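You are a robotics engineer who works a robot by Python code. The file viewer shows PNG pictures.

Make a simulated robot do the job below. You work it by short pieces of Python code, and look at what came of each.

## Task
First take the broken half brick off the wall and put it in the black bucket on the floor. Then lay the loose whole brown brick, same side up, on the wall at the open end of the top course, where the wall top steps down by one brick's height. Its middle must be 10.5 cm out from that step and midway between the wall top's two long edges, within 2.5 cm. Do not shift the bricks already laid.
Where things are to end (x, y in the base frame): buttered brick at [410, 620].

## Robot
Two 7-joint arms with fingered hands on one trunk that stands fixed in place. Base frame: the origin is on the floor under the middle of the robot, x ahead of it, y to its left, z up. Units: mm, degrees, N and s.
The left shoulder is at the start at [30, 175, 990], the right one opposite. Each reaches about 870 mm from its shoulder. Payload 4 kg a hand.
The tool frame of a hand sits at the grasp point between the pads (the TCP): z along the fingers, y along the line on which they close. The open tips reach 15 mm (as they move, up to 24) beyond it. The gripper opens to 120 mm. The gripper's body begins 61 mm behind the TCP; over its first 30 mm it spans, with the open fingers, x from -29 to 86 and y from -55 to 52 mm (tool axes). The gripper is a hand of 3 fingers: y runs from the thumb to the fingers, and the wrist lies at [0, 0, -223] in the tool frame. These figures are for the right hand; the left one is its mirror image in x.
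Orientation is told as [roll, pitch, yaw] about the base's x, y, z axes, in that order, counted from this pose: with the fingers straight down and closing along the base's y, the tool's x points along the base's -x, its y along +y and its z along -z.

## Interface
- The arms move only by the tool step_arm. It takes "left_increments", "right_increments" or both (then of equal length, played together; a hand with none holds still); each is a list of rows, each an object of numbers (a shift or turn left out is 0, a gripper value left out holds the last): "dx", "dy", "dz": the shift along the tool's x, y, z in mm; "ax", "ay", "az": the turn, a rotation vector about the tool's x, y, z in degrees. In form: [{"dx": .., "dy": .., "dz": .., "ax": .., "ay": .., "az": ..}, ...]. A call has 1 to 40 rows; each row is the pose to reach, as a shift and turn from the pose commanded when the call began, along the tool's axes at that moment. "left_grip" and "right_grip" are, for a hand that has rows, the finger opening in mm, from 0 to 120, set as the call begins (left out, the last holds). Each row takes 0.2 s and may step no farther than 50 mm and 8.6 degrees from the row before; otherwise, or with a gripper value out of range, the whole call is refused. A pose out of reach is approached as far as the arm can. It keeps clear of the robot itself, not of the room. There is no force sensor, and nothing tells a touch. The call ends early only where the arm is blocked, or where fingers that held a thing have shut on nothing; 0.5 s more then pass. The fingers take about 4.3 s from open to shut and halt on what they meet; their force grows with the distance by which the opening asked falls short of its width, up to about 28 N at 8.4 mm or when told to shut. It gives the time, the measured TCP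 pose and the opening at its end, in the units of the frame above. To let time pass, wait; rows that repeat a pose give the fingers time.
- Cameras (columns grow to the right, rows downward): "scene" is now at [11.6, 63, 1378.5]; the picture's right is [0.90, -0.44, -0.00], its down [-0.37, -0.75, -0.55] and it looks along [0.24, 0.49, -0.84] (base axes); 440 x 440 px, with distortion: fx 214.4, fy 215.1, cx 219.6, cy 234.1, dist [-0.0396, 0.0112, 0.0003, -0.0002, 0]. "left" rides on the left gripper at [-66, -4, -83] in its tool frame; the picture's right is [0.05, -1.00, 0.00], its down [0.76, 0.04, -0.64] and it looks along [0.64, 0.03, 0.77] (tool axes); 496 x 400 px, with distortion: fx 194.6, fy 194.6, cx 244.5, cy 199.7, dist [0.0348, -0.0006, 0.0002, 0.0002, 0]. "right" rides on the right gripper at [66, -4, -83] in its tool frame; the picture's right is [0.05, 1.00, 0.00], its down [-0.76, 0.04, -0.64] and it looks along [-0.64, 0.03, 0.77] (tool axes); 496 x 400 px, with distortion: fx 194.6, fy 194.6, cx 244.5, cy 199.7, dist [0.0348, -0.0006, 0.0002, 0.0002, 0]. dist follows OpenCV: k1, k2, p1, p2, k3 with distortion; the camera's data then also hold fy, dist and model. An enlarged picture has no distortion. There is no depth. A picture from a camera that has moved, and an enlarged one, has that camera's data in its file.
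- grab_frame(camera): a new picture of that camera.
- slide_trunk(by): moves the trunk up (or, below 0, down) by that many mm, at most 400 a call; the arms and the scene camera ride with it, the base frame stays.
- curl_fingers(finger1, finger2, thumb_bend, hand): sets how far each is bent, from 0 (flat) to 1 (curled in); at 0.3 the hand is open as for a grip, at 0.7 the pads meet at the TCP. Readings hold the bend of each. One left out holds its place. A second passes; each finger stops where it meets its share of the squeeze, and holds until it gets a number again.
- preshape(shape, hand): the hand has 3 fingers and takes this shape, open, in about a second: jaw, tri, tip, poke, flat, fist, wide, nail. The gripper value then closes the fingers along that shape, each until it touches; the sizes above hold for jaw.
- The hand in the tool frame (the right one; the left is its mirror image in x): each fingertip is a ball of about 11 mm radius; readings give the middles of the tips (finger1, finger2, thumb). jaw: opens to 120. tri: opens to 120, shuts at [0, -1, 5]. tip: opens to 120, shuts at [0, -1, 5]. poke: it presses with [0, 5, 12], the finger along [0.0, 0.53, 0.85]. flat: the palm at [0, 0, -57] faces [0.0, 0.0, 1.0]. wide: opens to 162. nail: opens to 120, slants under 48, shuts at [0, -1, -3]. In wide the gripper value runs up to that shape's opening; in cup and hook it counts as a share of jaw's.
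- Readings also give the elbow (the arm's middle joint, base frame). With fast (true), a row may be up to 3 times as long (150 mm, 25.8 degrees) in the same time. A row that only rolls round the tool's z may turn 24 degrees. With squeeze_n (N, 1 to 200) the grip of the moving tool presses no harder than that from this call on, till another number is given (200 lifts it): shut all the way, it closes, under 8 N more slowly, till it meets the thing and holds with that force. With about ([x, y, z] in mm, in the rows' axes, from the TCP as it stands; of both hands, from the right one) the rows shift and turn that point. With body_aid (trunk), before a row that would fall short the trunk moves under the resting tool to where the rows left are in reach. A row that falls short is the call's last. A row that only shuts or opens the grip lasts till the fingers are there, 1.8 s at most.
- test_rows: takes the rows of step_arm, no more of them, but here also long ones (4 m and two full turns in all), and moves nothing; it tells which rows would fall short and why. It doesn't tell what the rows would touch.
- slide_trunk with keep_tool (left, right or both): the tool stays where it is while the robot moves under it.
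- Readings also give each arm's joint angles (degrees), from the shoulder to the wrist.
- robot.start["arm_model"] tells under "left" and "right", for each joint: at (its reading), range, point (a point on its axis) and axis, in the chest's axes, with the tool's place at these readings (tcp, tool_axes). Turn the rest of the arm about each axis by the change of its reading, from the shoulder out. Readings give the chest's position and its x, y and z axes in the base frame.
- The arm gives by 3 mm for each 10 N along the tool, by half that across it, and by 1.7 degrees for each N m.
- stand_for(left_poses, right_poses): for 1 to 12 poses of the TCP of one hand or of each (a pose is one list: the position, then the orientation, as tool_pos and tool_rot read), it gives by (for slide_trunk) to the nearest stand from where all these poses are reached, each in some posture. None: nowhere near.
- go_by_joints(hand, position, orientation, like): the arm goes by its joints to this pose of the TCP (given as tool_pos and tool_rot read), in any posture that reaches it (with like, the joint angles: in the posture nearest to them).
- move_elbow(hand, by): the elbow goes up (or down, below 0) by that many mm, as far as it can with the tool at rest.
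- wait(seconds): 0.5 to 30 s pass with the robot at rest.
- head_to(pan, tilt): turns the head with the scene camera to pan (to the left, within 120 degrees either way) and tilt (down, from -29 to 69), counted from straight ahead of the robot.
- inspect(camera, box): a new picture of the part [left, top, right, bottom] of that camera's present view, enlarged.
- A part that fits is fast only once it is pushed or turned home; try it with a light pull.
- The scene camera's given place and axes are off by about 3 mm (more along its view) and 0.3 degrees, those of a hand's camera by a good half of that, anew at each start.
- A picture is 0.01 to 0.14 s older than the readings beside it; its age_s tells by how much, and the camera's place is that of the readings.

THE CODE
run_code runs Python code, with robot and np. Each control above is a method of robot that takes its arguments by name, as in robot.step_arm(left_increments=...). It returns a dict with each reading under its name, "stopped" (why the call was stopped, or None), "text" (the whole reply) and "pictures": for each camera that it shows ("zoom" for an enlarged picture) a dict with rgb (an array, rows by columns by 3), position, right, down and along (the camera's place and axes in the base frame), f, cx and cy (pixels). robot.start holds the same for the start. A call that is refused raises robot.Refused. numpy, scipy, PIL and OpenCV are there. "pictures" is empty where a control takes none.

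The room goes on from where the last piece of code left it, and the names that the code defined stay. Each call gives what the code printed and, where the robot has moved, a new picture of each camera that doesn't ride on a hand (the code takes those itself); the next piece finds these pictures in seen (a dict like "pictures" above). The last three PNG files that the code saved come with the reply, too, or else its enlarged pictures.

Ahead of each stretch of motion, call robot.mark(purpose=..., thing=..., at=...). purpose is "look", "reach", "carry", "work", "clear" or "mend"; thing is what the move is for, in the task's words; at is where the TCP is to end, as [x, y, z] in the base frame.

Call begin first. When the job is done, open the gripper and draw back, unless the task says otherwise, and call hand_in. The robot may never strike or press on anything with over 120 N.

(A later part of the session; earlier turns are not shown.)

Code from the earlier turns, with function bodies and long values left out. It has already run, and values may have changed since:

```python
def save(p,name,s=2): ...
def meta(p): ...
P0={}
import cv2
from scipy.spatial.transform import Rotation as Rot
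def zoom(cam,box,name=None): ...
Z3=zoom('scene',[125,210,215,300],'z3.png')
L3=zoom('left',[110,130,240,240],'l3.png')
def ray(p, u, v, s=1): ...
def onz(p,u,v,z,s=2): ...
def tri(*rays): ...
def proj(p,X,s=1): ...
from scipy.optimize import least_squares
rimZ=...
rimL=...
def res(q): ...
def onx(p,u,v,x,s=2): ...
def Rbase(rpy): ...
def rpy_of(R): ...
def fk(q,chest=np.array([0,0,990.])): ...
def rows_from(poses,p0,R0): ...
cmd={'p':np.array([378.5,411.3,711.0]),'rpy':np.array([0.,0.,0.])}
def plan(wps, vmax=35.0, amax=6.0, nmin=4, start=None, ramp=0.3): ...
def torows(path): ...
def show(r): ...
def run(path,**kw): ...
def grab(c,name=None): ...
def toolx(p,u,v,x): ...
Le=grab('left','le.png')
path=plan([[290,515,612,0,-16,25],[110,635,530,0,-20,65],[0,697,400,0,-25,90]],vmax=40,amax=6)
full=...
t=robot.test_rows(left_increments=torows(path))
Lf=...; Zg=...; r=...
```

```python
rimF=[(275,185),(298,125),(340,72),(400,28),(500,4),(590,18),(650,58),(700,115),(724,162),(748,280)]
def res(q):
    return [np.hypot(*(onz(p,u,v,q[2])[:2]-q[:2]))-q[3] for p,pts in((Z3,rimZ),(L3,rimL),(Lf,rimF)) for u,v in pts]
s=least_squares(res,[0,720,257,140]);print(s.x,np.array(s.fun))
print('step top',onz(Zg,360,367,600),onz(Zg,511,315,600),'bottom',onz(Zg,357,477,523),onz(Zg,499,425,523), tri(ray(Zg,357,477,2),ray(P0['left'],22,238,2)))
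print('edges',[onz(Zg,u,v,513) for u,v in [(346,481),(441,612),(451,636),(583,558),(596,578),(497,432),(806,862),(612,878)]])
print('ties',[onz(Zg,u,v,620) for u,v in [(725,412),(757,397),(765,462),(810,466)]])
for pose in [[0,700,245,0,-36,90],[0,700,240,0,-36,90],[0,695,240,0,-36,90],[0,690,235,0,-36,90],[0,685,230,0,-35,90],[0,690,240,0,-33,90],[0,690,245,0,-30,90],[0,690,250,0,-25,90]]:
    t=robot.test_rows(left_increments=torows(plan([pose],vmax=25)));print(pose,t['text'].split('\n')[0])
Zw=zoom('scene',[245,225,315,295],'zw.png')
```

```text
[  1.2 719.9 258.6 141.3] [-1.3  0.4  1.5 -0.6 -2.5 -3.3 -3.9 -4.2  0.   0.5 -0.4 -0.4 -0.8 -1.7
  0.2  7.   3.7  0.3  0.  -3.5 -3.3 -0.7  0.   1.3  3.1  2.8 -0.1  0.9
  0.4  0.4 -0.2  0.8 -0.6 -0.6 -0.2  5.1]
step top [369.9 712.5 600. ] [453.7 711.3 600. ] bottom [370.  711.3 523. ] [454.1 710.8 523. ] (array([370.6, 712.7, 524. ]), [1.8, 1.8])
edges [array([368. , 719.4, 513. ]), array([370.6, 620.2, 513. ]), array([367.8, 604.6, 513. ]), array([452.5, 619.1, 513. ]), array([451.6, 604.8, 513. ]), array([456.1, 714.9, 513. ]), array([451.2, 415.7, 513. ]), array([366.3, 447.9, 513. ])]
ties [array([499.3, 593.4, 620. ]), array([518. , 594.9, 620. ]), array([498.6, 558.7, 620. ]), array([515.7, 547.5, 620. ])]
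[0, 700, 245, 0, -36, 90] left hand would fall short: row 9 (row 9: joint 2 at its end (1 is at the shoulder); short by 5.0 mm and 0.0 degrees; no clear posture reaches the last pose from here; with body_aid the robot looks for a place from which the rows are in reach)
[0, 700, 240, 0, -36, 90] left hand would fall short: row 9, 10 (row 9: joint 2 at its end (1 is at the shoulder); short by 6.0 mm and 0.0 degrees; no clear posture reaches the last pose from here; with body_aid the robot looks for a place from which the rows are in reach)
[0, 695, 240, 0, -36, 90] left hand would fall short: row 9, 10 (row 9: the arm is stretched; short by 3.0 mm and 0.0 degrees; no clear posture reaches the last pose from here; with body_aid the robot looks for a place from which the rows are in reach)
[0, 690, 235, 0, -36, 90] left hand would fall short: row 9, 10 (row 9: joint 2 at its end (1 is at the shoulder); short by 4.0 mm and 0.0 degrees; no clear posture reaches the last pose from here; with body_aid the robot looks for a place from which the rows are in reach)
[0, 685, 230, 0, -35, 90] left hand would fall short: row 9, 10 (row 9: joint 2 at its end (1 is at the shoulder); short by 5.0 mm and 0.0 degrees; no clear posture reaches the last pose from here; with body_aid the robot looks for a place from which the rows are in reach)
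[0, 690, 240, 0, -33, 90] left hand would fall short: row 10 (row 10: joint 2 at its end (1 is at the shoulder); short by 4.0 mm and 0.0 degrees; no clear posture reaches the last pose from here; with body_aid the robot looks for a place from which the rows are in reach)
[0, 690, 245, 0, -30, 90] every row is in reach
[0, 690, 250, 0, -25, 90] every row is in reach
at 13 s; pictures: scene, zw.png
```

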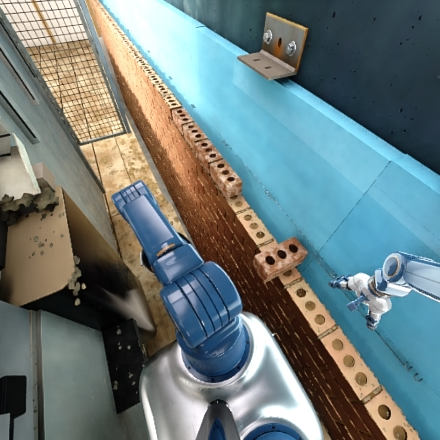

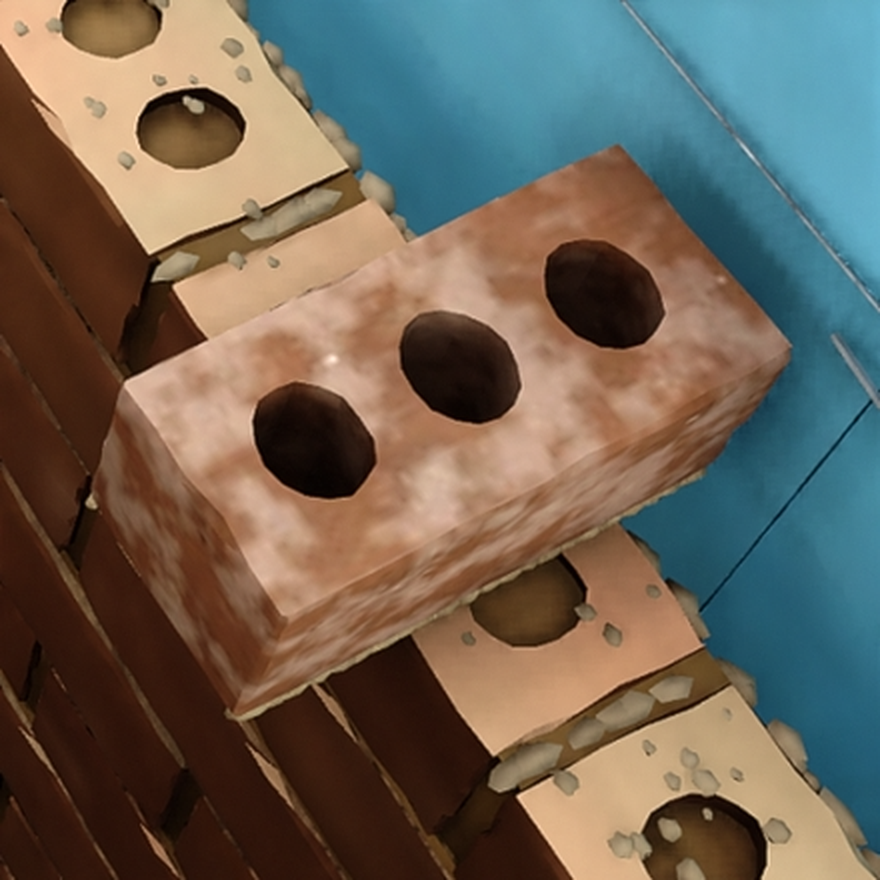

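```python
robot.mark(purpose='carry',thing='broken half brick',at=[1,690,247])
path=plan([[1,690,247,0,-28,90]],vmax=25)
t=robot.test_rows(left_increments=torows(path));print(t['text'])
if 'every row is in reach' in t['text']:
    r=run(path)
    Lg=grab('left','lg.png')
```

```text
every row is in reach
left fingertips at the last pose, as now bent (base frame): [[-48.0, 707.0, 249.0], [-50.0, 682.0, 232.0], [60.0, 694.0, 241.0]]
{'stopped': None, 'time': 15.1, 'left_tool_pos': [0.3, 688.2, 249.7], 'left_tool_rot': [-0.2, -27.9, 90.1], 'left_grip_width': 100.3, 'left_bend': [0.44, 0.42, 0.35], 'left_fingertips': [[-15.3, 49.3, 6.3], [15.0, 50.5, 9.7], [-0.6, -58.0, 6.1]], 'left_joint angles': [94.3, 113.6, 8.5, 14.5, 8.9, 4.3, 70.2], 'left_elbow': [12.5, 391.4, 689.6], 'chest position': [-1.0, 0.5, 943.2]}
at 15 s; pictures: scene, lg.png
```

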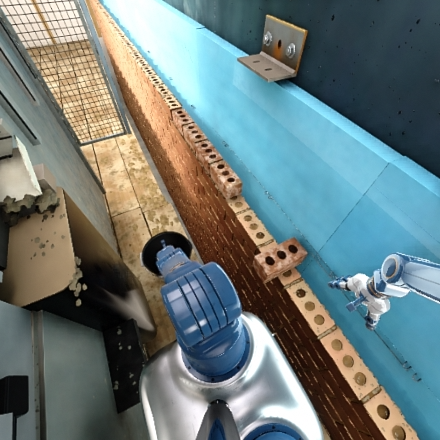

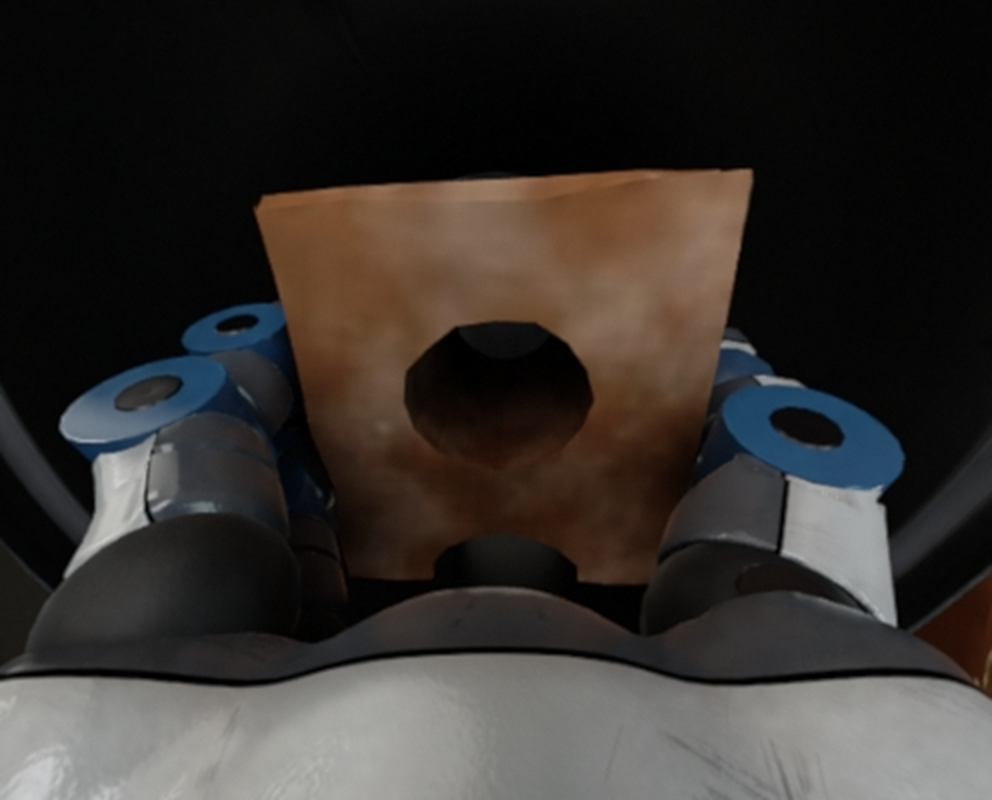

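```python
robot.mark(purpose='clear',thing='broken half brick',at=[1,690,247])
def here(n=1): return np.array([np.r_[cmd['p'],cmd['rpy']]]*n)
r=run(here(1),left_grip=120)
Lh=grab('left','lh.png')
```

```text
{'stopped': None, 'time': 16.5, 'left_tool_pos': [0.9, 690.5, 248.1], 'left_tool_rot': [-0.2, -28.1, 90.1], 'left_grip_width': 118.8, 'left_bend': [0.31, 0.3, 0.3], 'left_fingertips': [[-15.5, 70.6, 4.7], [16.2, 70.0, 6.0], [-0.1, -72.5, 3.4]], 'left_joint angles': [93.8, 113.4, 4.9, 14.2, 16.3, 4.9, 66.7], 'left_elbow': [11.3, 389.1, 682.2], 'chest position': [0.9, -0.8, 938.6]}
at 16 s; pictures: scene, lh.png
```

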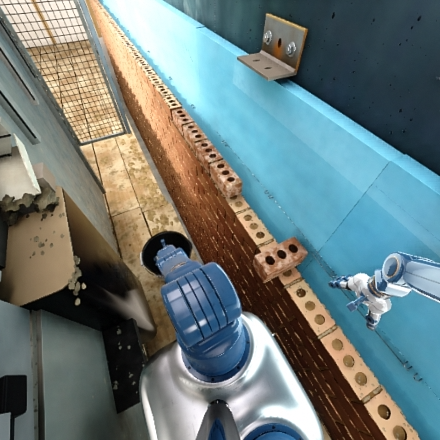

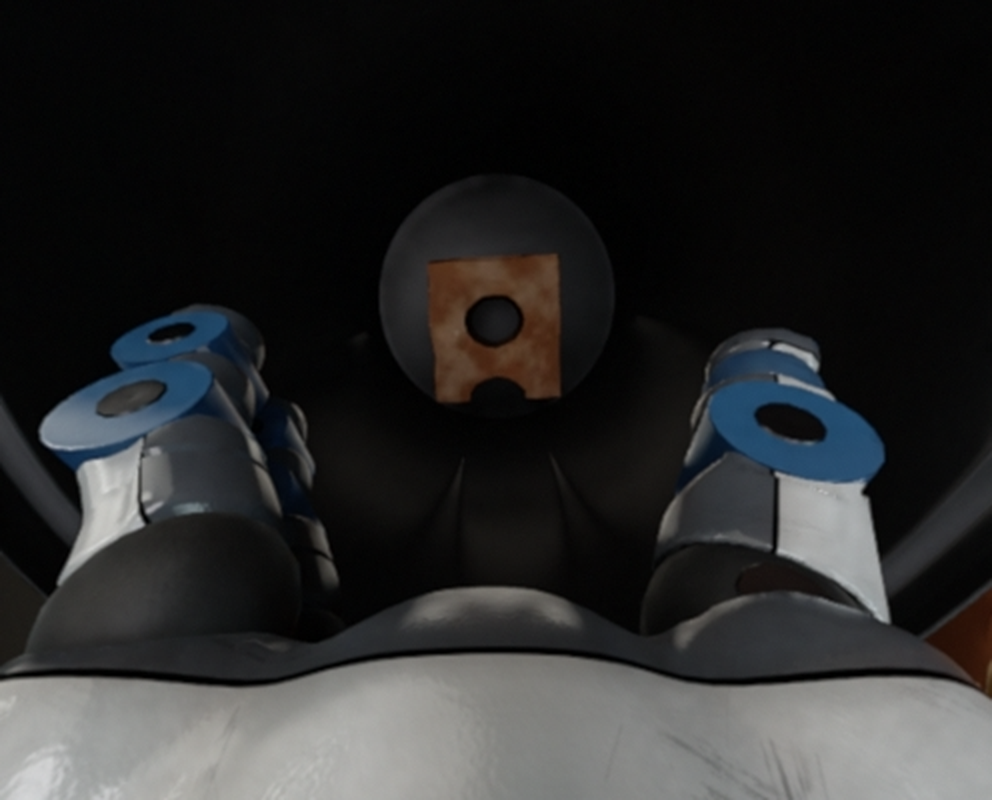

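```python
W2=np.array([onz(Zw,u,v,601) for u,v in [(124,381),(619,144),(792,347),(287,619)]]);print(W2,W2.mean(0),[onz(Zw,u,v,601) for u,v in [(314,440),(460,367),(604,293)]])
robot.mark(purpose='reach',thing='loose whole brown brick',at=[395,302,587])
path=plan([[3,690,390,0,-24,88],[130,590,560,0,-14,58],[285,410,655,0,-4,22],[395,302,648,0,0,1.5]],vmax=45,amax=7,ramp=0.22)
t=robot.test_rows(left_increments=torows(path));print(len(path),t['text'])
if 'every row is in reach' in t['text']:
    r=run(path)
    Li=grab('left','li.png'); Zi=zoom('scene',[125,205,215,295],'zi.png')
```

```text
[[299.3 343.6 601. ]
 [488.4 346.5 601. ]
 [490.6 262.4 601. ]
 [301.2 256.2 601. ]] [394.9 302.2 601. ] [array([340.4, 301.1, 601. ]), array([394.5, 302.1, 601. ]), array([450.2, 303.7, 601. ])]
23 every row is in reach
left fingertips at the last pose, as now bent (base frame): [[408.0, 373.0, 644.0], [377.0, 372.0, 643.0], [397.0, 231.0, 646.0]]
{'stopped': None, 'time': 22.0, 'left_tool_pos': [395.4, 303.3, 650.1], 'left_tool_rot': [0.1, -0.2, 1.6], 'left_grip_width': 118.6, 'left_bend': [0.31, 0.3, 0.27], 'left_fingertips': [[-15.5, 70.6, 4.7], [15.7, 71.0, 4.9], [-0.1, -72.5, 3.4]], 'left_joint angles': [-6.0, 42.7, -33.8, 118.0, 10.6, 17.8, 62.8], 'left_elbow': [279.2, 245.0, 1154.9], 'chest position': [1.1, -0.9, 939.0]}
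at 22 s; pictures: scene, li.png, zi.png
```

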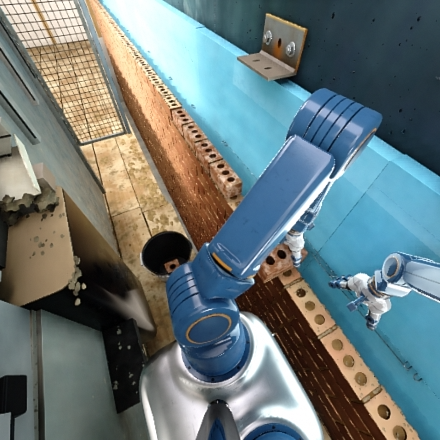

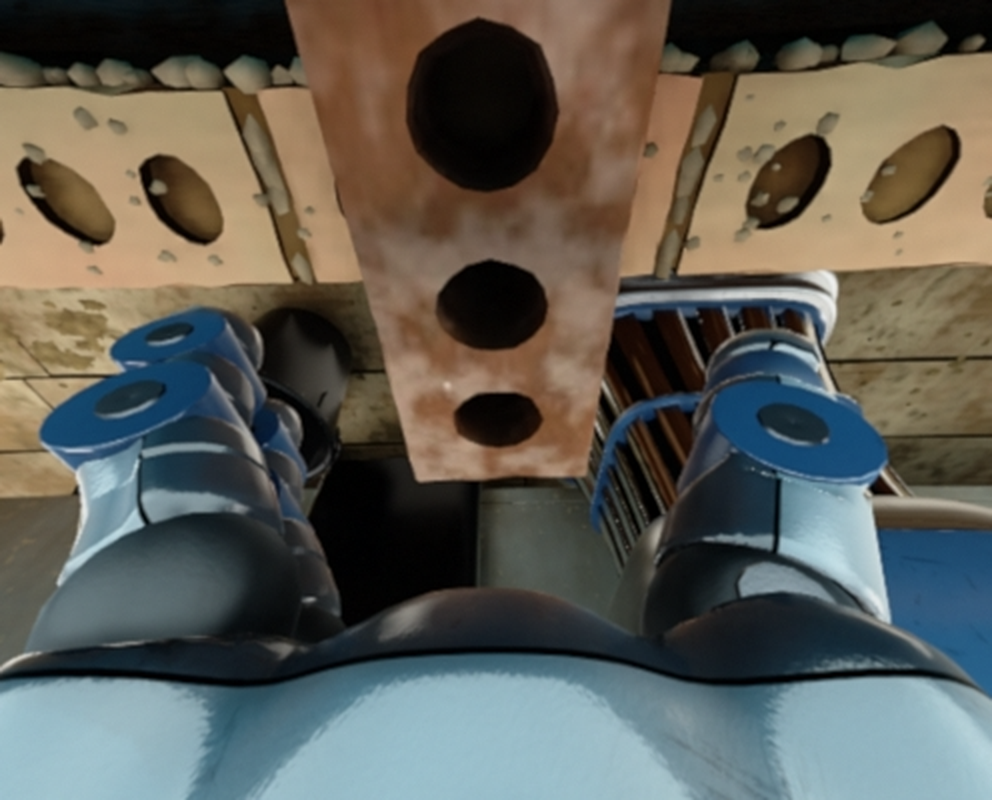

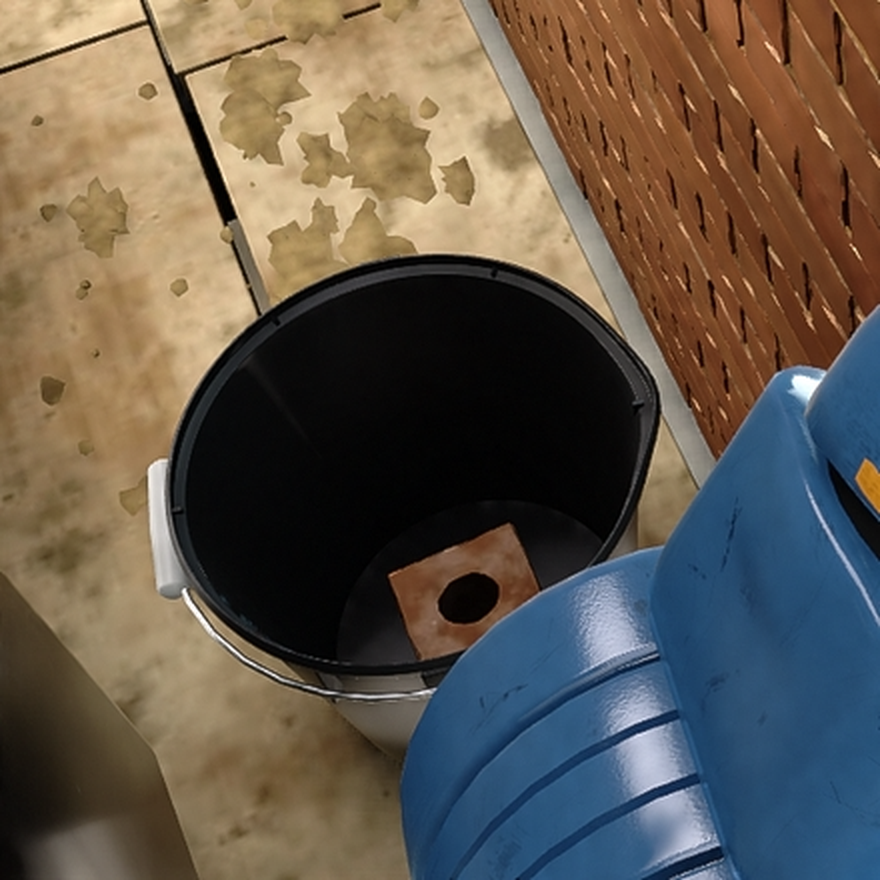

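```python
pts=[onz(Li,u,v,601) for u,v in [(492,259),(492,350),(436,306),(548,304),(416,482),(586,476),(286,2),(671,2)]];print(pts)
c=np.mean(pts[:2],0);print(c)
assert np.hypot(c[0]-395,c[1]-302)<4
path=plan([[394.5,300.5,586.5,0,0,1.5]],vmax=18)
r=run(path)
r=run(here(1),left_grip=0)
Lj=grab('left','lj.png'); Zj=zoom('scene',[245,215,325,295],'zj.png')
```

```text
[array([413.8, 301.8, 601. ]), array([378.1, 302.6, 601. ]), array([397.4, 322.5, 601. ]), array([397.1, 282. , 601. ]), array([297.2, 344.7, 601. ]), array([300. , 255.8, 601. ]), array([473.1, 347.9, 601. ]), array([470.7, 259.3, 601. ])]
[395.9 302.2 601. ]
{'stopped': None, 'time': 23.4, 'left_tool_pos': [394.3, 301.5, 586.5], 'left_tool_rot': [0.1, -0.2, 1.6], 'left_grip_width': 118.6, 'left_bend': [0.31, 0.3, 0.27], 'left_fingertips': [[-15.5, 70.6, 4.7], [15.7, 71.0, 4.9], [-0.1, -72.5, 3.4]], 'left_joint angles': [1.5, 51.3, -27.9, 114.8, 12.6, 10.8, 60.8], 'left_elbow': [307.9, 261.6, 1104.3], 'chest position': [1.1, -0.8, 939.0]}
{'stopped': None, 'time': 25.6, 'left_tool_pos': [394.1, 301.4, 586.1], 'left_tool_rot': [0.3, -0.1, 1.6], 'left_grip_width': 84.7, 'left_bend': [0.42, 0.42, 0.42], 'left_fingertips': [[-14.2, 52.9, 4.9], [14.9, 52.3, 5.1], [0.4, -53.2, 3.8]], 'left_joint angles': [1.3, 51.4, -28.0, 114.8, 12.7, 10.7, 60.9], 'left_elbow': [309.6, 260.7, 1105.4], 'chest position': [1.2, -0.8, 939.0]}
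at 26 s; pictures: scene, lj.png, zj.png
```

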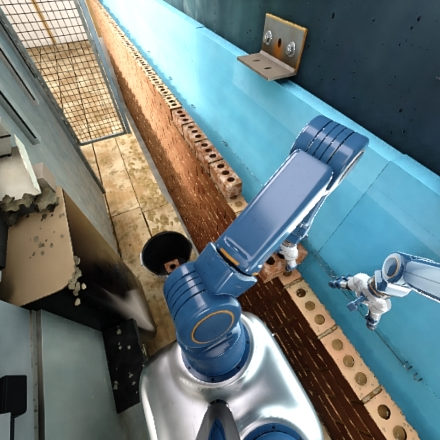

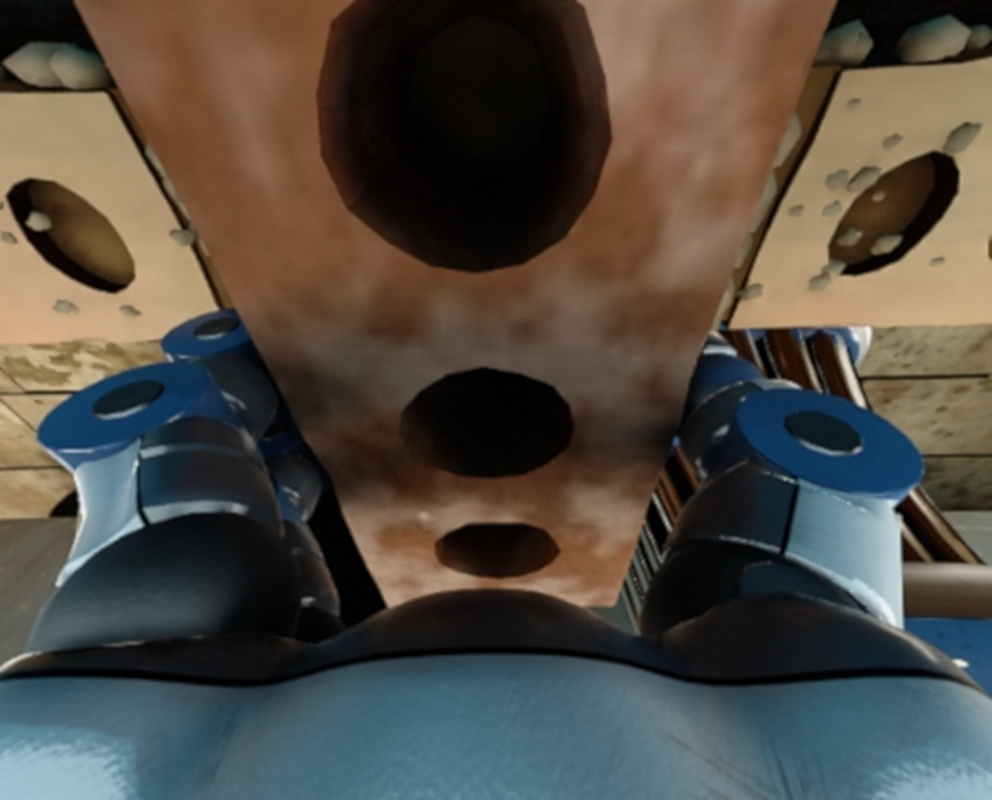

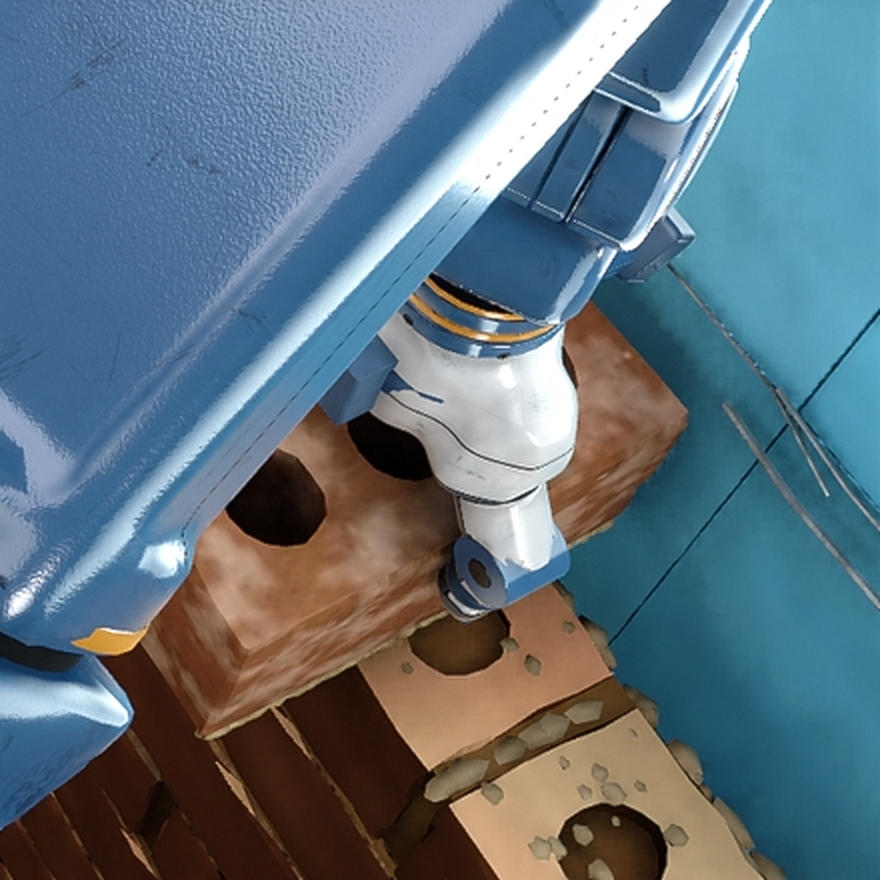

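```python
robot.mark(purpose='carry',thing='loose whole brown brick',at=[412,610,586])
path=plan([[394,301,596,0,0,1.5],[388,309,618,0,0,1.5]],vmax=9)
r=run(path)
Lk=grab('left','lk.png'); Zk=zoom('scene',[245,215,325,295],'zk.png')
```

```text
{'stopped': None, 'time': 27.2, 'left_tool_pos': [387.9, 310.2, 618.3], 'left_tool_rot': [0.0, 0.3, 1.5], 'left_grip_width': 84.6, 'left_bend': [0.42, 0.42, 0.42], 'left_fingertips': [[-14.2, 52.9, 4.9], [16.2, 53.4, 4.3], [0.4, -53.2, 3.8]], 'left_joint angles': [-1.1, 45.9, -30.9, 117.5, 11.7, 14.1, 60.3], 'left_elbow': [293.4, 258.8, 1131.7], 'chest position': [0.5, 1.8, 940.2]}
at 27 s; pictures: scene, lk.png, zk.png
```

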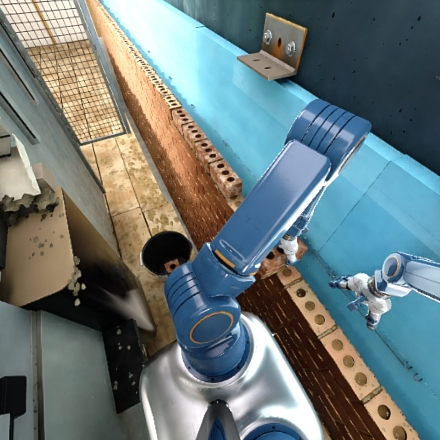

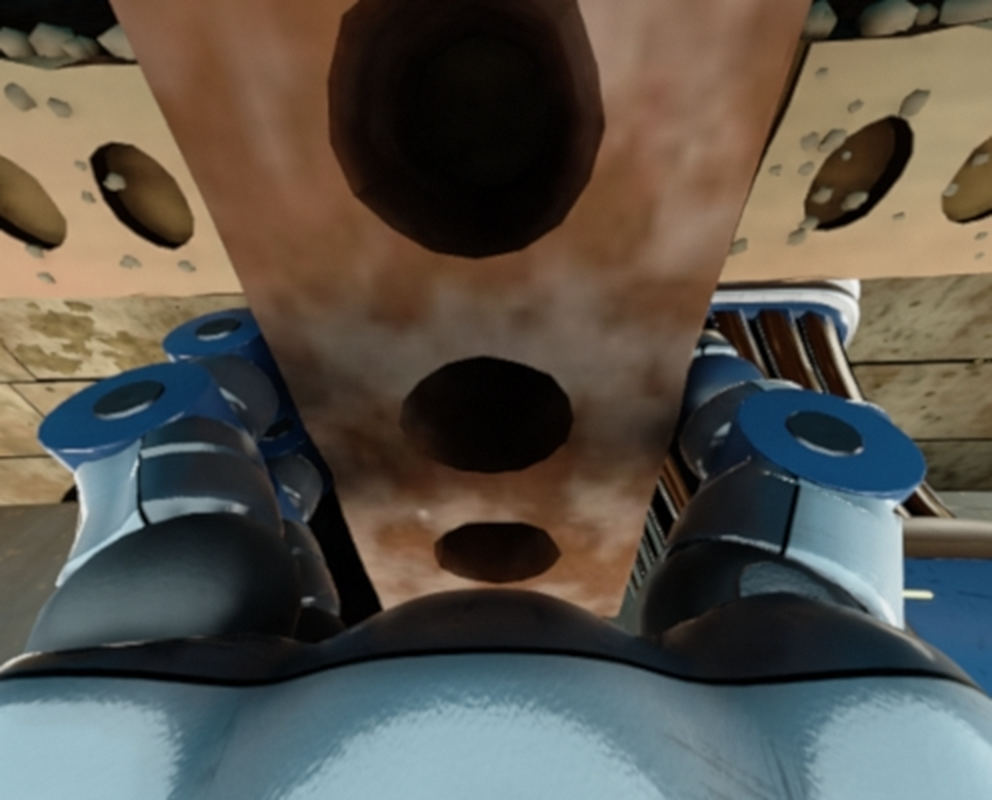

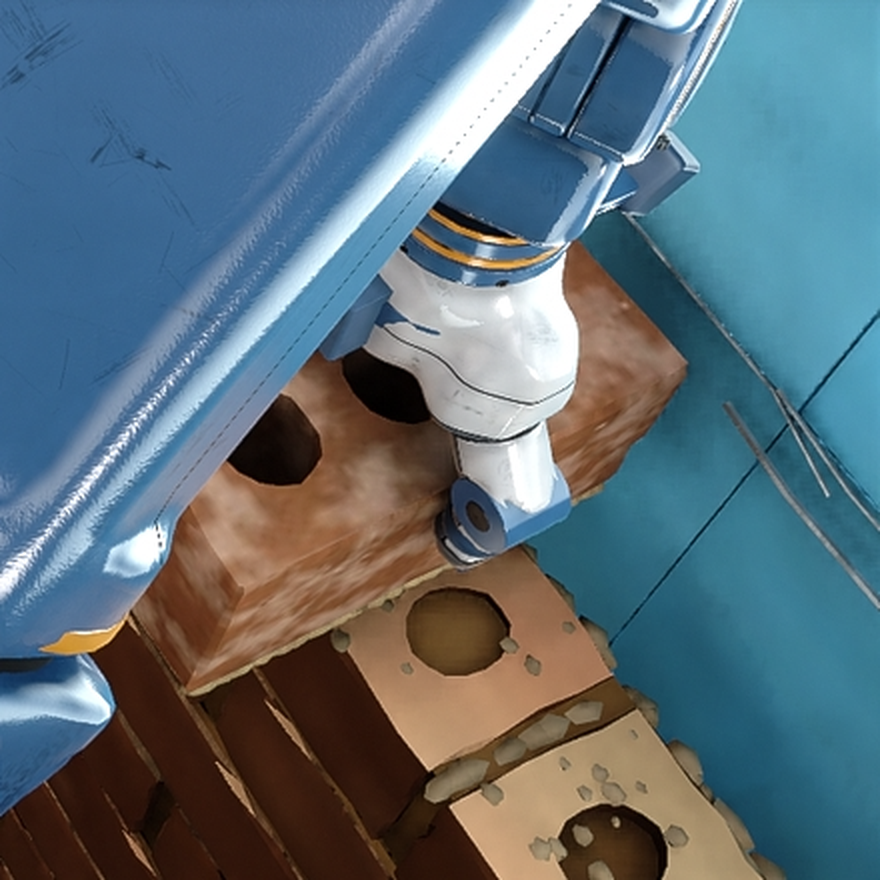

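```python
# brick frame: origin top centre, x along its length
B0p=np.array([395.,302.2,601.]);B0R=Rot.from_euler('z',1.4,degrees=True)
def gray(p):
    g=cv2.cvtColor(np.asarray(p['rgb']).astype('uint8'),cv2.COLOR_RGB2GRAY).astype('float32')
    return cv2.GaussianBlur(g,(0,0),0.8)
from scipy.ndimage import map_coordinates, gaussian_filter
gx,gy=np.meshgrid(np.arange(-72,70,1.0),np.arange(-35,35.1,1.0));G=np.c_[gx.ravel(),gy.ravel(),np.zeros(gx.size)]
def samp(p,img,X):
    uv=proj(p,X);return map_coordinates(img,[uv[:,1],uv[:,0]],order=1,mode='nearest')
def brickpose(p,guess):
    q=np.array(guess,float)
    for sg in (4,1.5,0.3):
        ref=samp(Lj,gaussian_filter(gray(Lj),sg),B0R.apply(G)+B0p);ref=(ref-ref.mean())/ref.std()
        img=gaussian_filter(gray(p),sg)
        def f(d):
            qq=q+d
            v=samp(p,img,Rot.from_euler('xyz',qq[3:],degrees=True).apply(G)+qq[:3]).astype(float);return (v-v.mean())/v.std()-ref
        def J(d):
            return np.stack([(f(d+0.1*e)-f(d-0.1*e))/0.2 for e in np.eye(6)],1)
        s=least_squares(f,np.zeros(6),jac=J,max_nfev=25);q=q+s.x
    return q,float(np.sqrt(np.mean(s.fun**2)))
q,e=brickpose(Lk,[389,311,632,0,4,1.4]);print(q,e)
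def corners(q,z=-88): return Rot.from_euler('xyz',q[3:],degrees=True).apply([[x,y,z] for x in(-95,95) for y in(-43,43)])+q[:3]
print(corners(q)); print(proj(Zk,corners(q,0),2),proj(Zj,corners(np.r_[B0p,0,0,1.4],0),2))
```

```text
[390.2 310.2 631.8  -0.6   3.6   1.4] 0.12387192223276501
[[290.9 263.8 550.5]
 [288.8 349.8 549.5]
 [480.5 268.3 538.5]
 [478.4 354.3 537.5]]
[[242.8 589.8]
 [ 97.2 383.1]
 [691.3 368.3]
 [533.1 186.9]] [[247.4 649.4]
 [107.1 445.8]
 [691.7 415.3]
 [537.8 234.3]]
at 27 s; pictures: none, as the robot has not moved
```

```python
path=plan([[384,400,624,0,-2,42],[394,500,622,0,-3,78],[410,585,611,0,-3,90]],vmax=22,amax=5.5,ramp=0.25)
mx=[ (Rot.from_euler('z',w[5],degrees=True).apply([[96,-44,0],[96,44,0],[-96,-44,0]])+w[:3])[:,0].max() for w in path];print(len(path),np.array(mx))
t=robot.test_rows(left_increments=torows(np.vstack([path,[[412,610,585,0,-3,90]]])));print(t['text'])
if 'every row is in reach' in t['text']:
    r=run(path)
    Ll=grab('left','ll.png'); Zl=zoom('scene',[195,155,275,235],'zl.png')
    q,e=brickpose(Ll,[409,587,625,0,0.5,90]);print(q,e);print(corners(q))
```

```text
24 [485.4 486.  486.9 488.  489.1 489.8 489.9 489.3 487.9 485.7 482.8 479.5
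 475.8 471.8 467.3 462.6 457.8 454.6 453.2 452.9 453.2 453.6 453.8 454. ]
every row is in reach
left fingertips at the last pose, as now bent (base frame): [[359.0, 626.0, 581.0], [359.0, 595.0, 580.0], [465.0, 611.0, 582.0]]
{'stopped': None, 'time': 33.0, 'left_tool_pos': [409.0, 585.9, 612.4], 'left_tool_rot': [0.3, -3.0, 89.8], 'left_grip_width': 84.6, 'left_bend': [0.42, 0.42, 0.42], 'left_fingertips': [[-14.2, 52.9, 4.9], [16.2, 53.4, 4.3], [0.4, -53.2, 3.8]], 'left_joint angles': [21.2, 61.7, -50.3, 72.5, 38.6, 44.8, 110.8], 'left_elbow': [303.2, 349.2, 1024.2], 'chest position': [1.4, 0.7, 939.9]}
[407.5 586.3 625.8   1.2   2.3  89.6] 0.6035009771237038
[[447.8 487.4 540.8]
 [361.8 488.2 542.7]
 [449.2 677.3 533.1]
 [363.3 678.  534.9]]
at 33 s; pictures: scene, ll.png, zl.png
```

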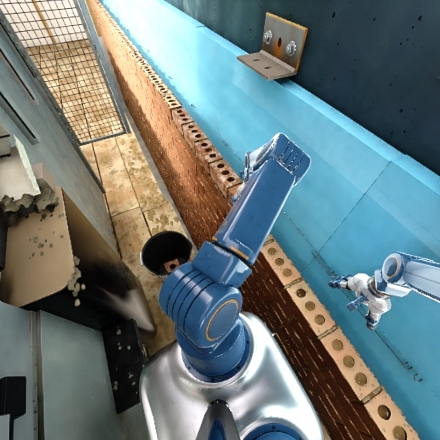

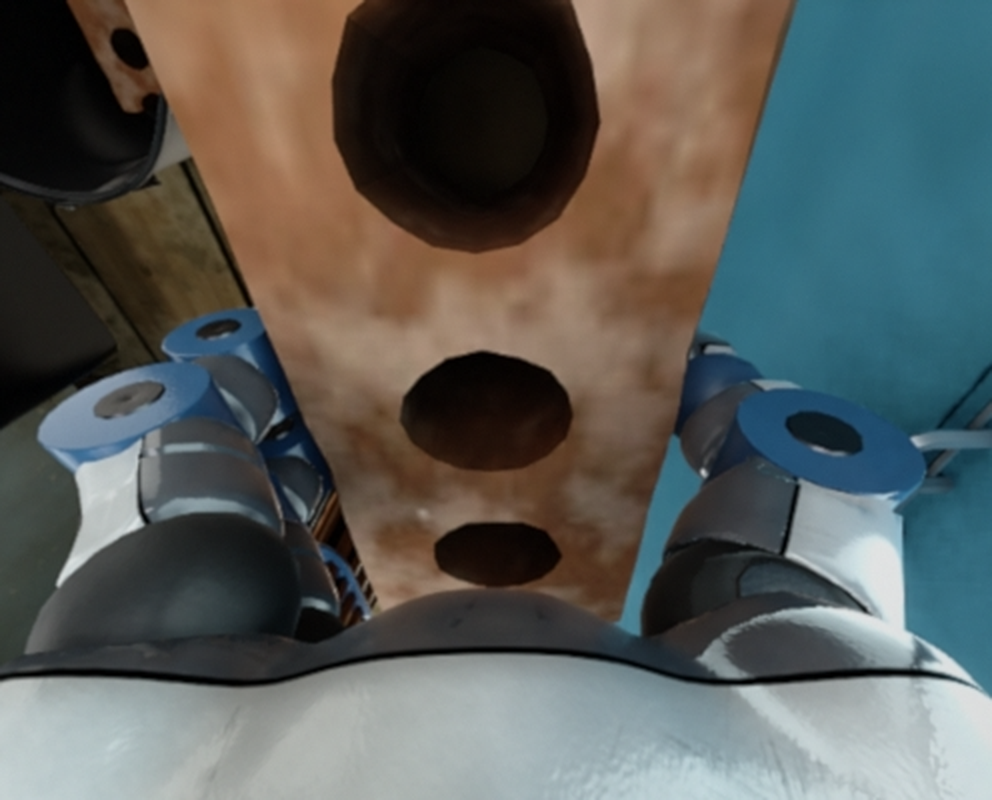

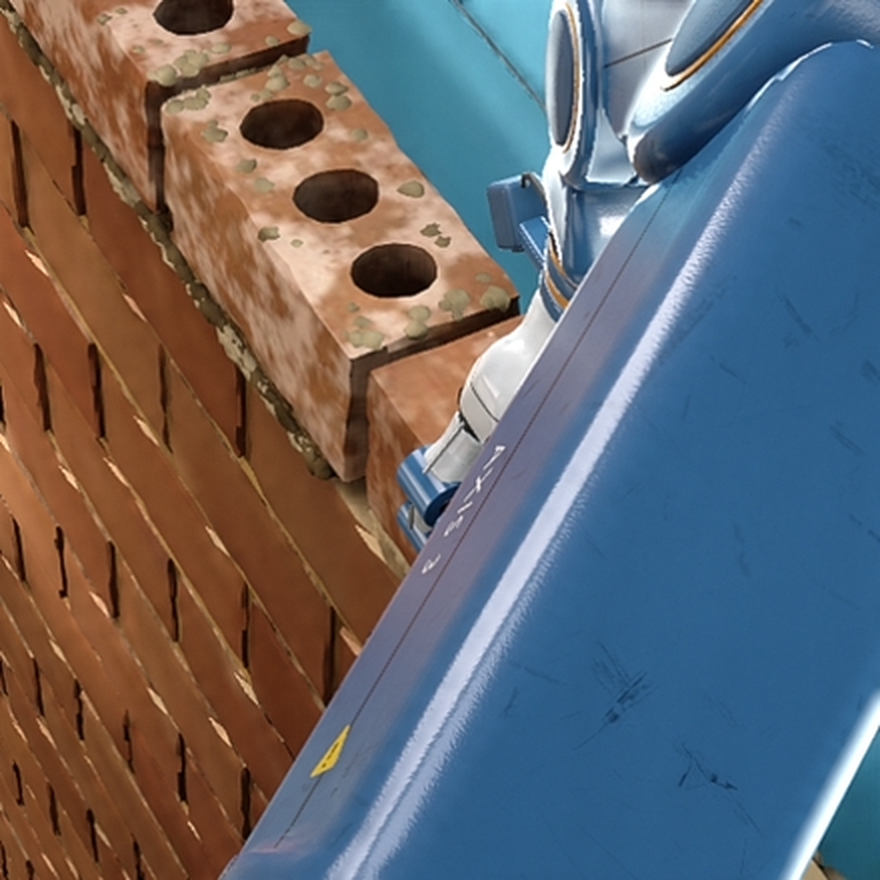

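```python
print('held corner',onz(Zl,370,372,622),onz(Zl,520,316,622),'model',corners(q,0))
print('step',onz(Zl,352,360,600),onz(Zl,519,300,600),onz(Zl,346,482,523))
print('step tri',tri(ray(Zl,346,482,2),ray(Zg,357,477,2),ray(P0['left'],22,238,2)))
print('wall edges from Li',[onz(Li,u,v,513) for u,v in [(10,89),(224,91),(5,288),(292,283),(737,73),(678,274)]])
print('joint',[onz(Le,u,v,513) for u,v in [(121,166),(156,174),(170,352)]], [onz(Zg,u,v,513) for u,v in [(583,558),(596,578),(441,612)]])
```

```text
held corner [363.3 682.2 622. ] [435.8 683.2 622. ] model [[449.7 491.  628.7]
 [363.7 491.7 630.6]
 [451.2 680.8 621. ]
 [365.2 681.6 622.8]]
step [370.5 711.3 600. ] [453.5 711.3 600. ] [370.  711.5 523. ]
step tri (array([370.5, 712.4, 523.6]), [1.1, 1.3, 2.4])
wall edges from Li [array([455.8, 504.7, 513. ]), array([455.5, 416.2, 513. ]), array([369.1, 579.5, 513. ]), array([370.4, 418.6, 513. ]), array([455.4, 197.7, 513. ]), array([369.8, 196.7, 513. ])]
joint [array([457.2, 620.7, 513. ]), array([455. , 607.1, 513. ]), array([373.4, 627.7, 513. ])] [array([452.5, 619.1, 513. ]), array([451.6, 604.8, 513. ]), array([370.6, 620.2, 513. ])]
at 33 s; pictures: none, as the robot has not moved
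```

```python
robot.mark(purpose='carry',thing='loose whole brown brick',at=[415,610,584.5])
path=plan([[415,607.5,600,0,-4.5,90.2],[415,610,584.5,0,-4.5,90.2]],vmax=7)
r=run(path)
Lm=grab('left','lm.png'); Zm=zoom('scene',[200,160,270,230],'zm.png')
q,e=brickpose(Lm,[413,611,601,0,0,90]);print(q,e);print(corners(q))
```

```text
{'stopped': None, 'time': 35.0, 'left_tool_pos': [415.1, 608.7, 589.8], 'left_tool_rot': [0.1, -4.2, 90.1], 'left_grip_width': 84.6, 'left_bend': [0.42, 0.42, 0.42], 'left_fingertips': [[-12.9, 53.9, 4.6], [17.0, 52.5, 4.6], [0.4, -53.2, 3.8]], 'left_joint angles': [25.5, 66.6, -49.7, 64.2, 39.0, 45.9, 112.4], 'left_elbow': [305.8, 363.5, 993.1], 'chest position': [1.7, 0.2, 939.8]}
[415.7 608.1 603.    1.1   0.1  90.7] 0.5720347356526372
[[458.  513.4 514.3]
 [372.1 512.4 516. ]
 [455.8 703.4 514. ]
 [369.8 702.4 515.7]]
at 35 s; pictures: scene, lm.png, zm.png
```

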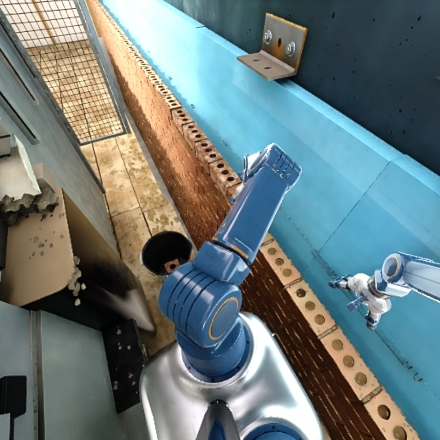

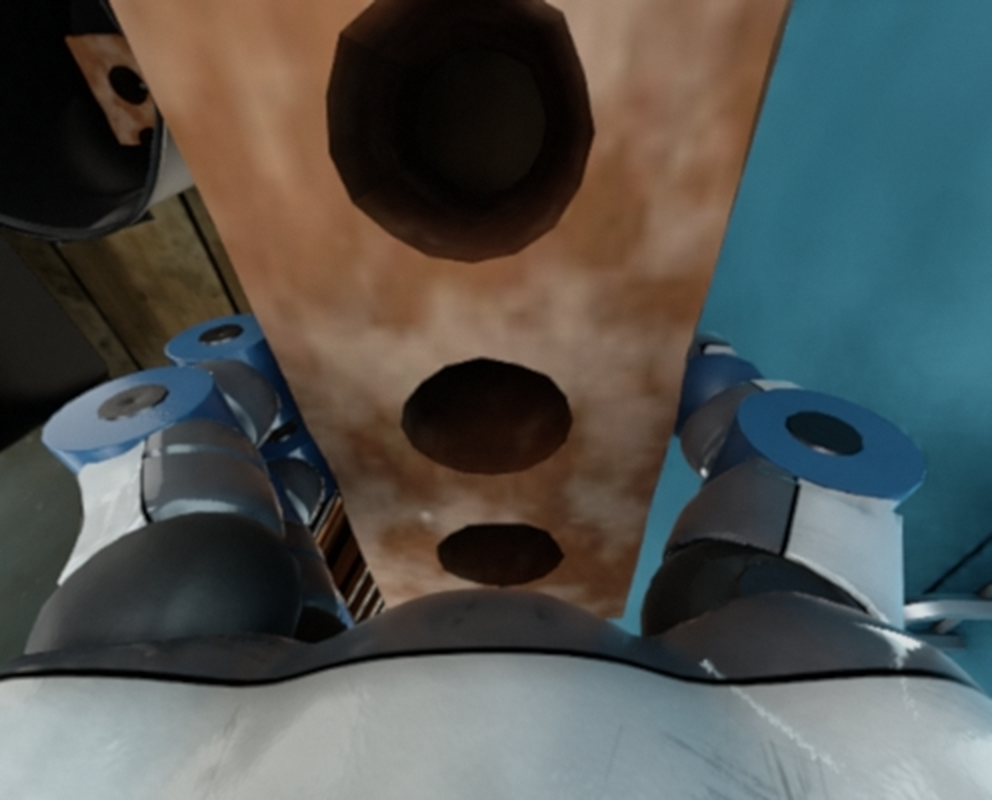

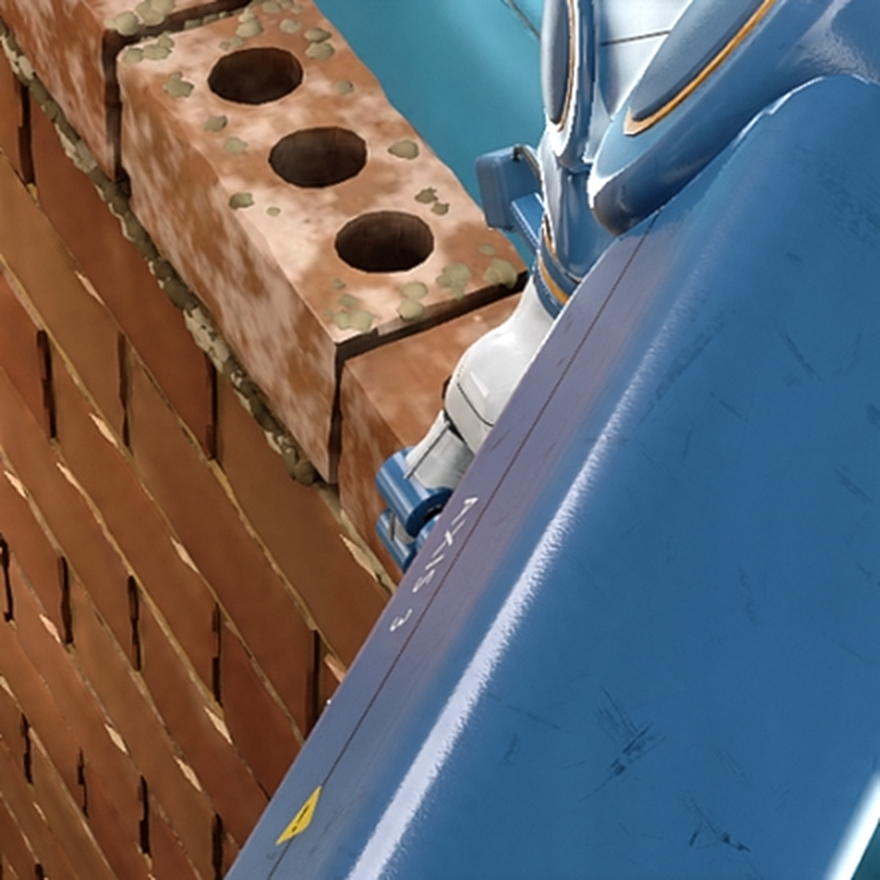

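```python
robot.mark(purpose='clear',thing='loose whole brown brick',at=[300,630,730])
r=run(here(1),left_grip=112)
tips=np.array(r['left_fingertips'])
if min(tips[0,1],tips[1,1],-tips[2,1])>61:
    path=plan([[414,610,645,0,-4.5,90],[300,630,730,0,-12,90]],vmax=28)
    t=robot.test_rows(left_increments=torows(path));print(t['text'])
    if 'every row is in reach' in t['text']: r=run(path)
Ln=grab('left','ln.png'); Zn=zoom('scene',[195,155,285,245],'zn.png')
```

```text
{'stopped': None, 'time': 37.4, 'left_tool_pos': [414.6, 611.2, 585.4], 'left_tool_rot': [0.0, -4.6, 90.1], 'left_grip_width': 112.3, 'left_bend': [0.33, 0.33, 0.33], 'left_fingertips': [[-15.0, 66.9, 5.1], [14.8, 67.5, 5.2], [0.0, -68.2, 3.0]], 'left_joint angles': [26.2, 67.2, -49.6, 63.3, 39.1, 45.6, 112.6], 'left_elbow': [300.0, 368.0, 983.3], 'chest position': [0.4, 0.2, 940.2]}
every row is in reach
left fingertips at the last pose, as now bent (base frame): [[233.0, 647.0, 729.0], [233.0, 617.0, 723.0], [368.0, 631.0, 728.0]]
{'stopped': None, 'time': 40.0, 'left_tool_pos': [300.1, 630.9, 731.3], 'left_tool_rot': [0.1, -11.9, 89.8], 'left_grip_width': 112.3, 'left_bend': [0.33, 0.33, 0.33], 'left_fingertips': [[-15.0, 66.9, 5.1], [14.8, 67.5, 5.2], [0.0, -68.2, 3.0]], 'left_joint angles': [15.5, 40.8, -59.1, 93.4, 31.3, 36.1, 100.4], 'left_elbow': [243.1, 343.2, 1134.1], 'chest position': [0.4, 0.4, 940.2]}
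at 40 s; pictures: scene, ln.png, zn.png
```

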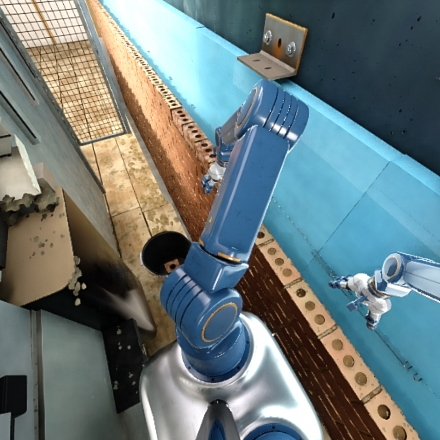

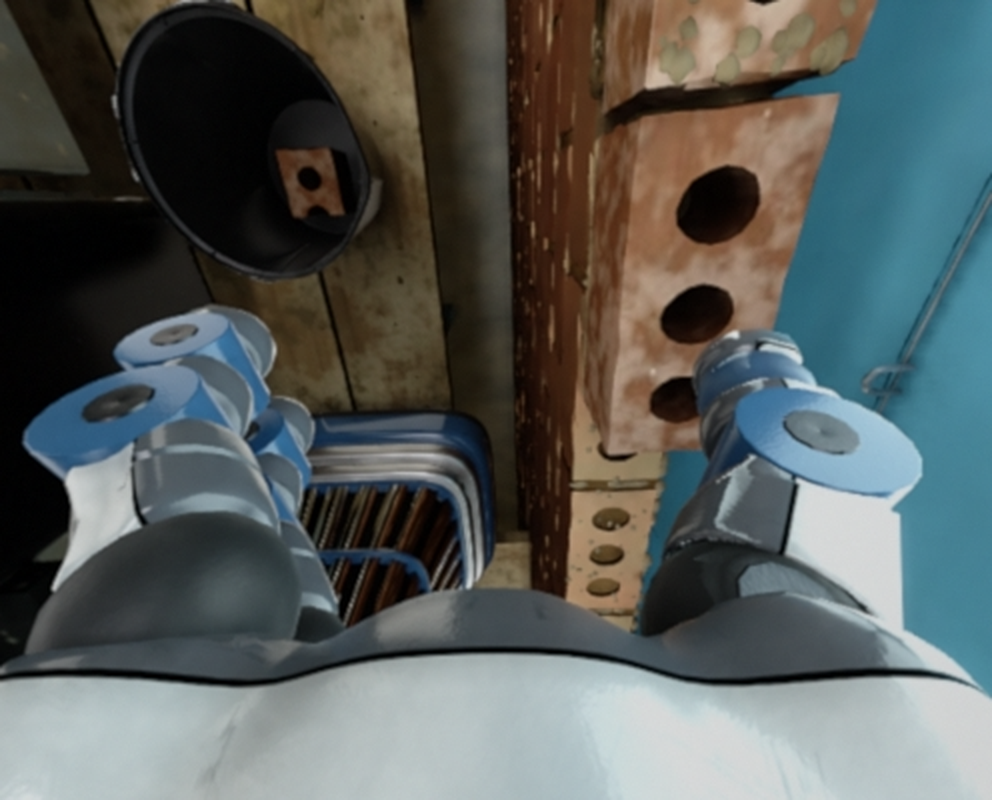

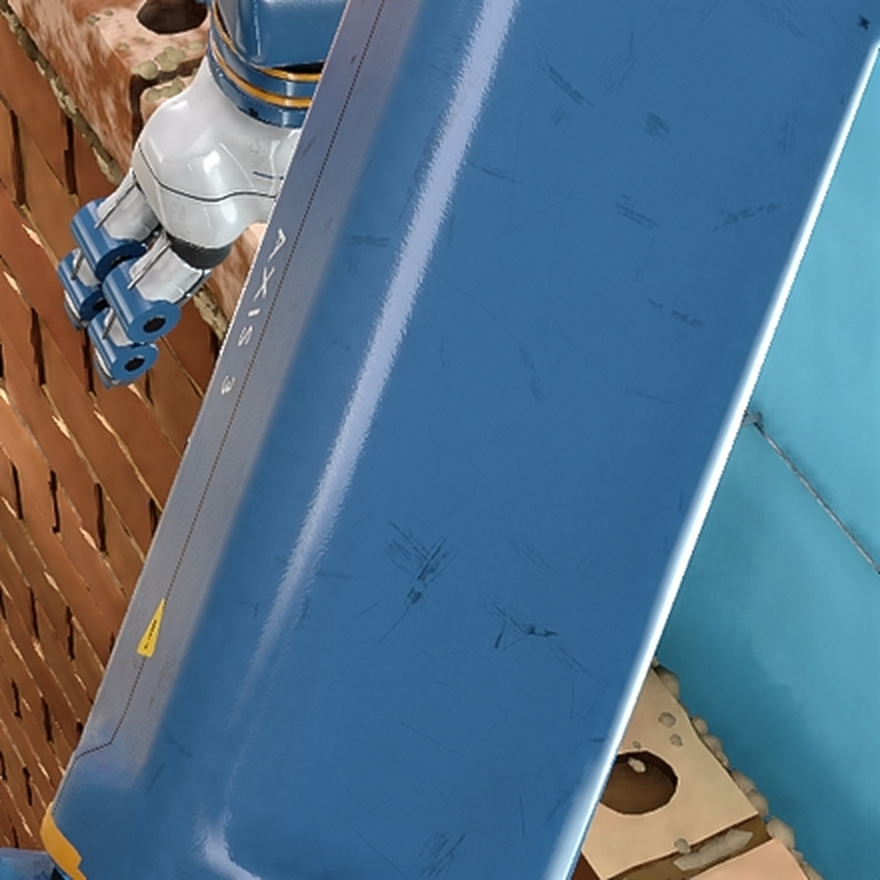

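```python
print('centre hole',onz(Ln,697,314,601),'corners',[onz(Ln,u,v,601) for u,v in [(640,115),(838,93),(609,453)]])
print('step',[onz(Ln,u,v,601) for u,v in [(645,90),(855,60),(750,82)]])
print('wall edges',[onz(Ln,u,v,513) for u,v in [(571,480),(664,478)]])
print('bucket',[round(float(np.hypot(*(onz(Zi,u,v,258)[:2]-[1,720]))),1) for u,v in [(169,490),(260,318),(440,254),(330,672),(620,535)]])
Lo=zoom('left',[260,0,460,250],'lo.png')
```

```text
centre hole [416.1 610.1 601. ] corners [array([371.1, 705.4, 601. ]), array([456.1, 706.3, 601. ]), array([374.9, 513.6, 601. ])]
step [array([372. , 714.2, 601. ]), array([458.7, 717. , 601. ]), array([417.3, 713.4, 601. ])]
wall edges [array([367.5, 416.3, 513. ]), array([460. , 415.4, 513. ])]
bucket [140.1, 140.6, 139.8, 140.2, 137.0]
at 40 s; pictures: lo.png
```

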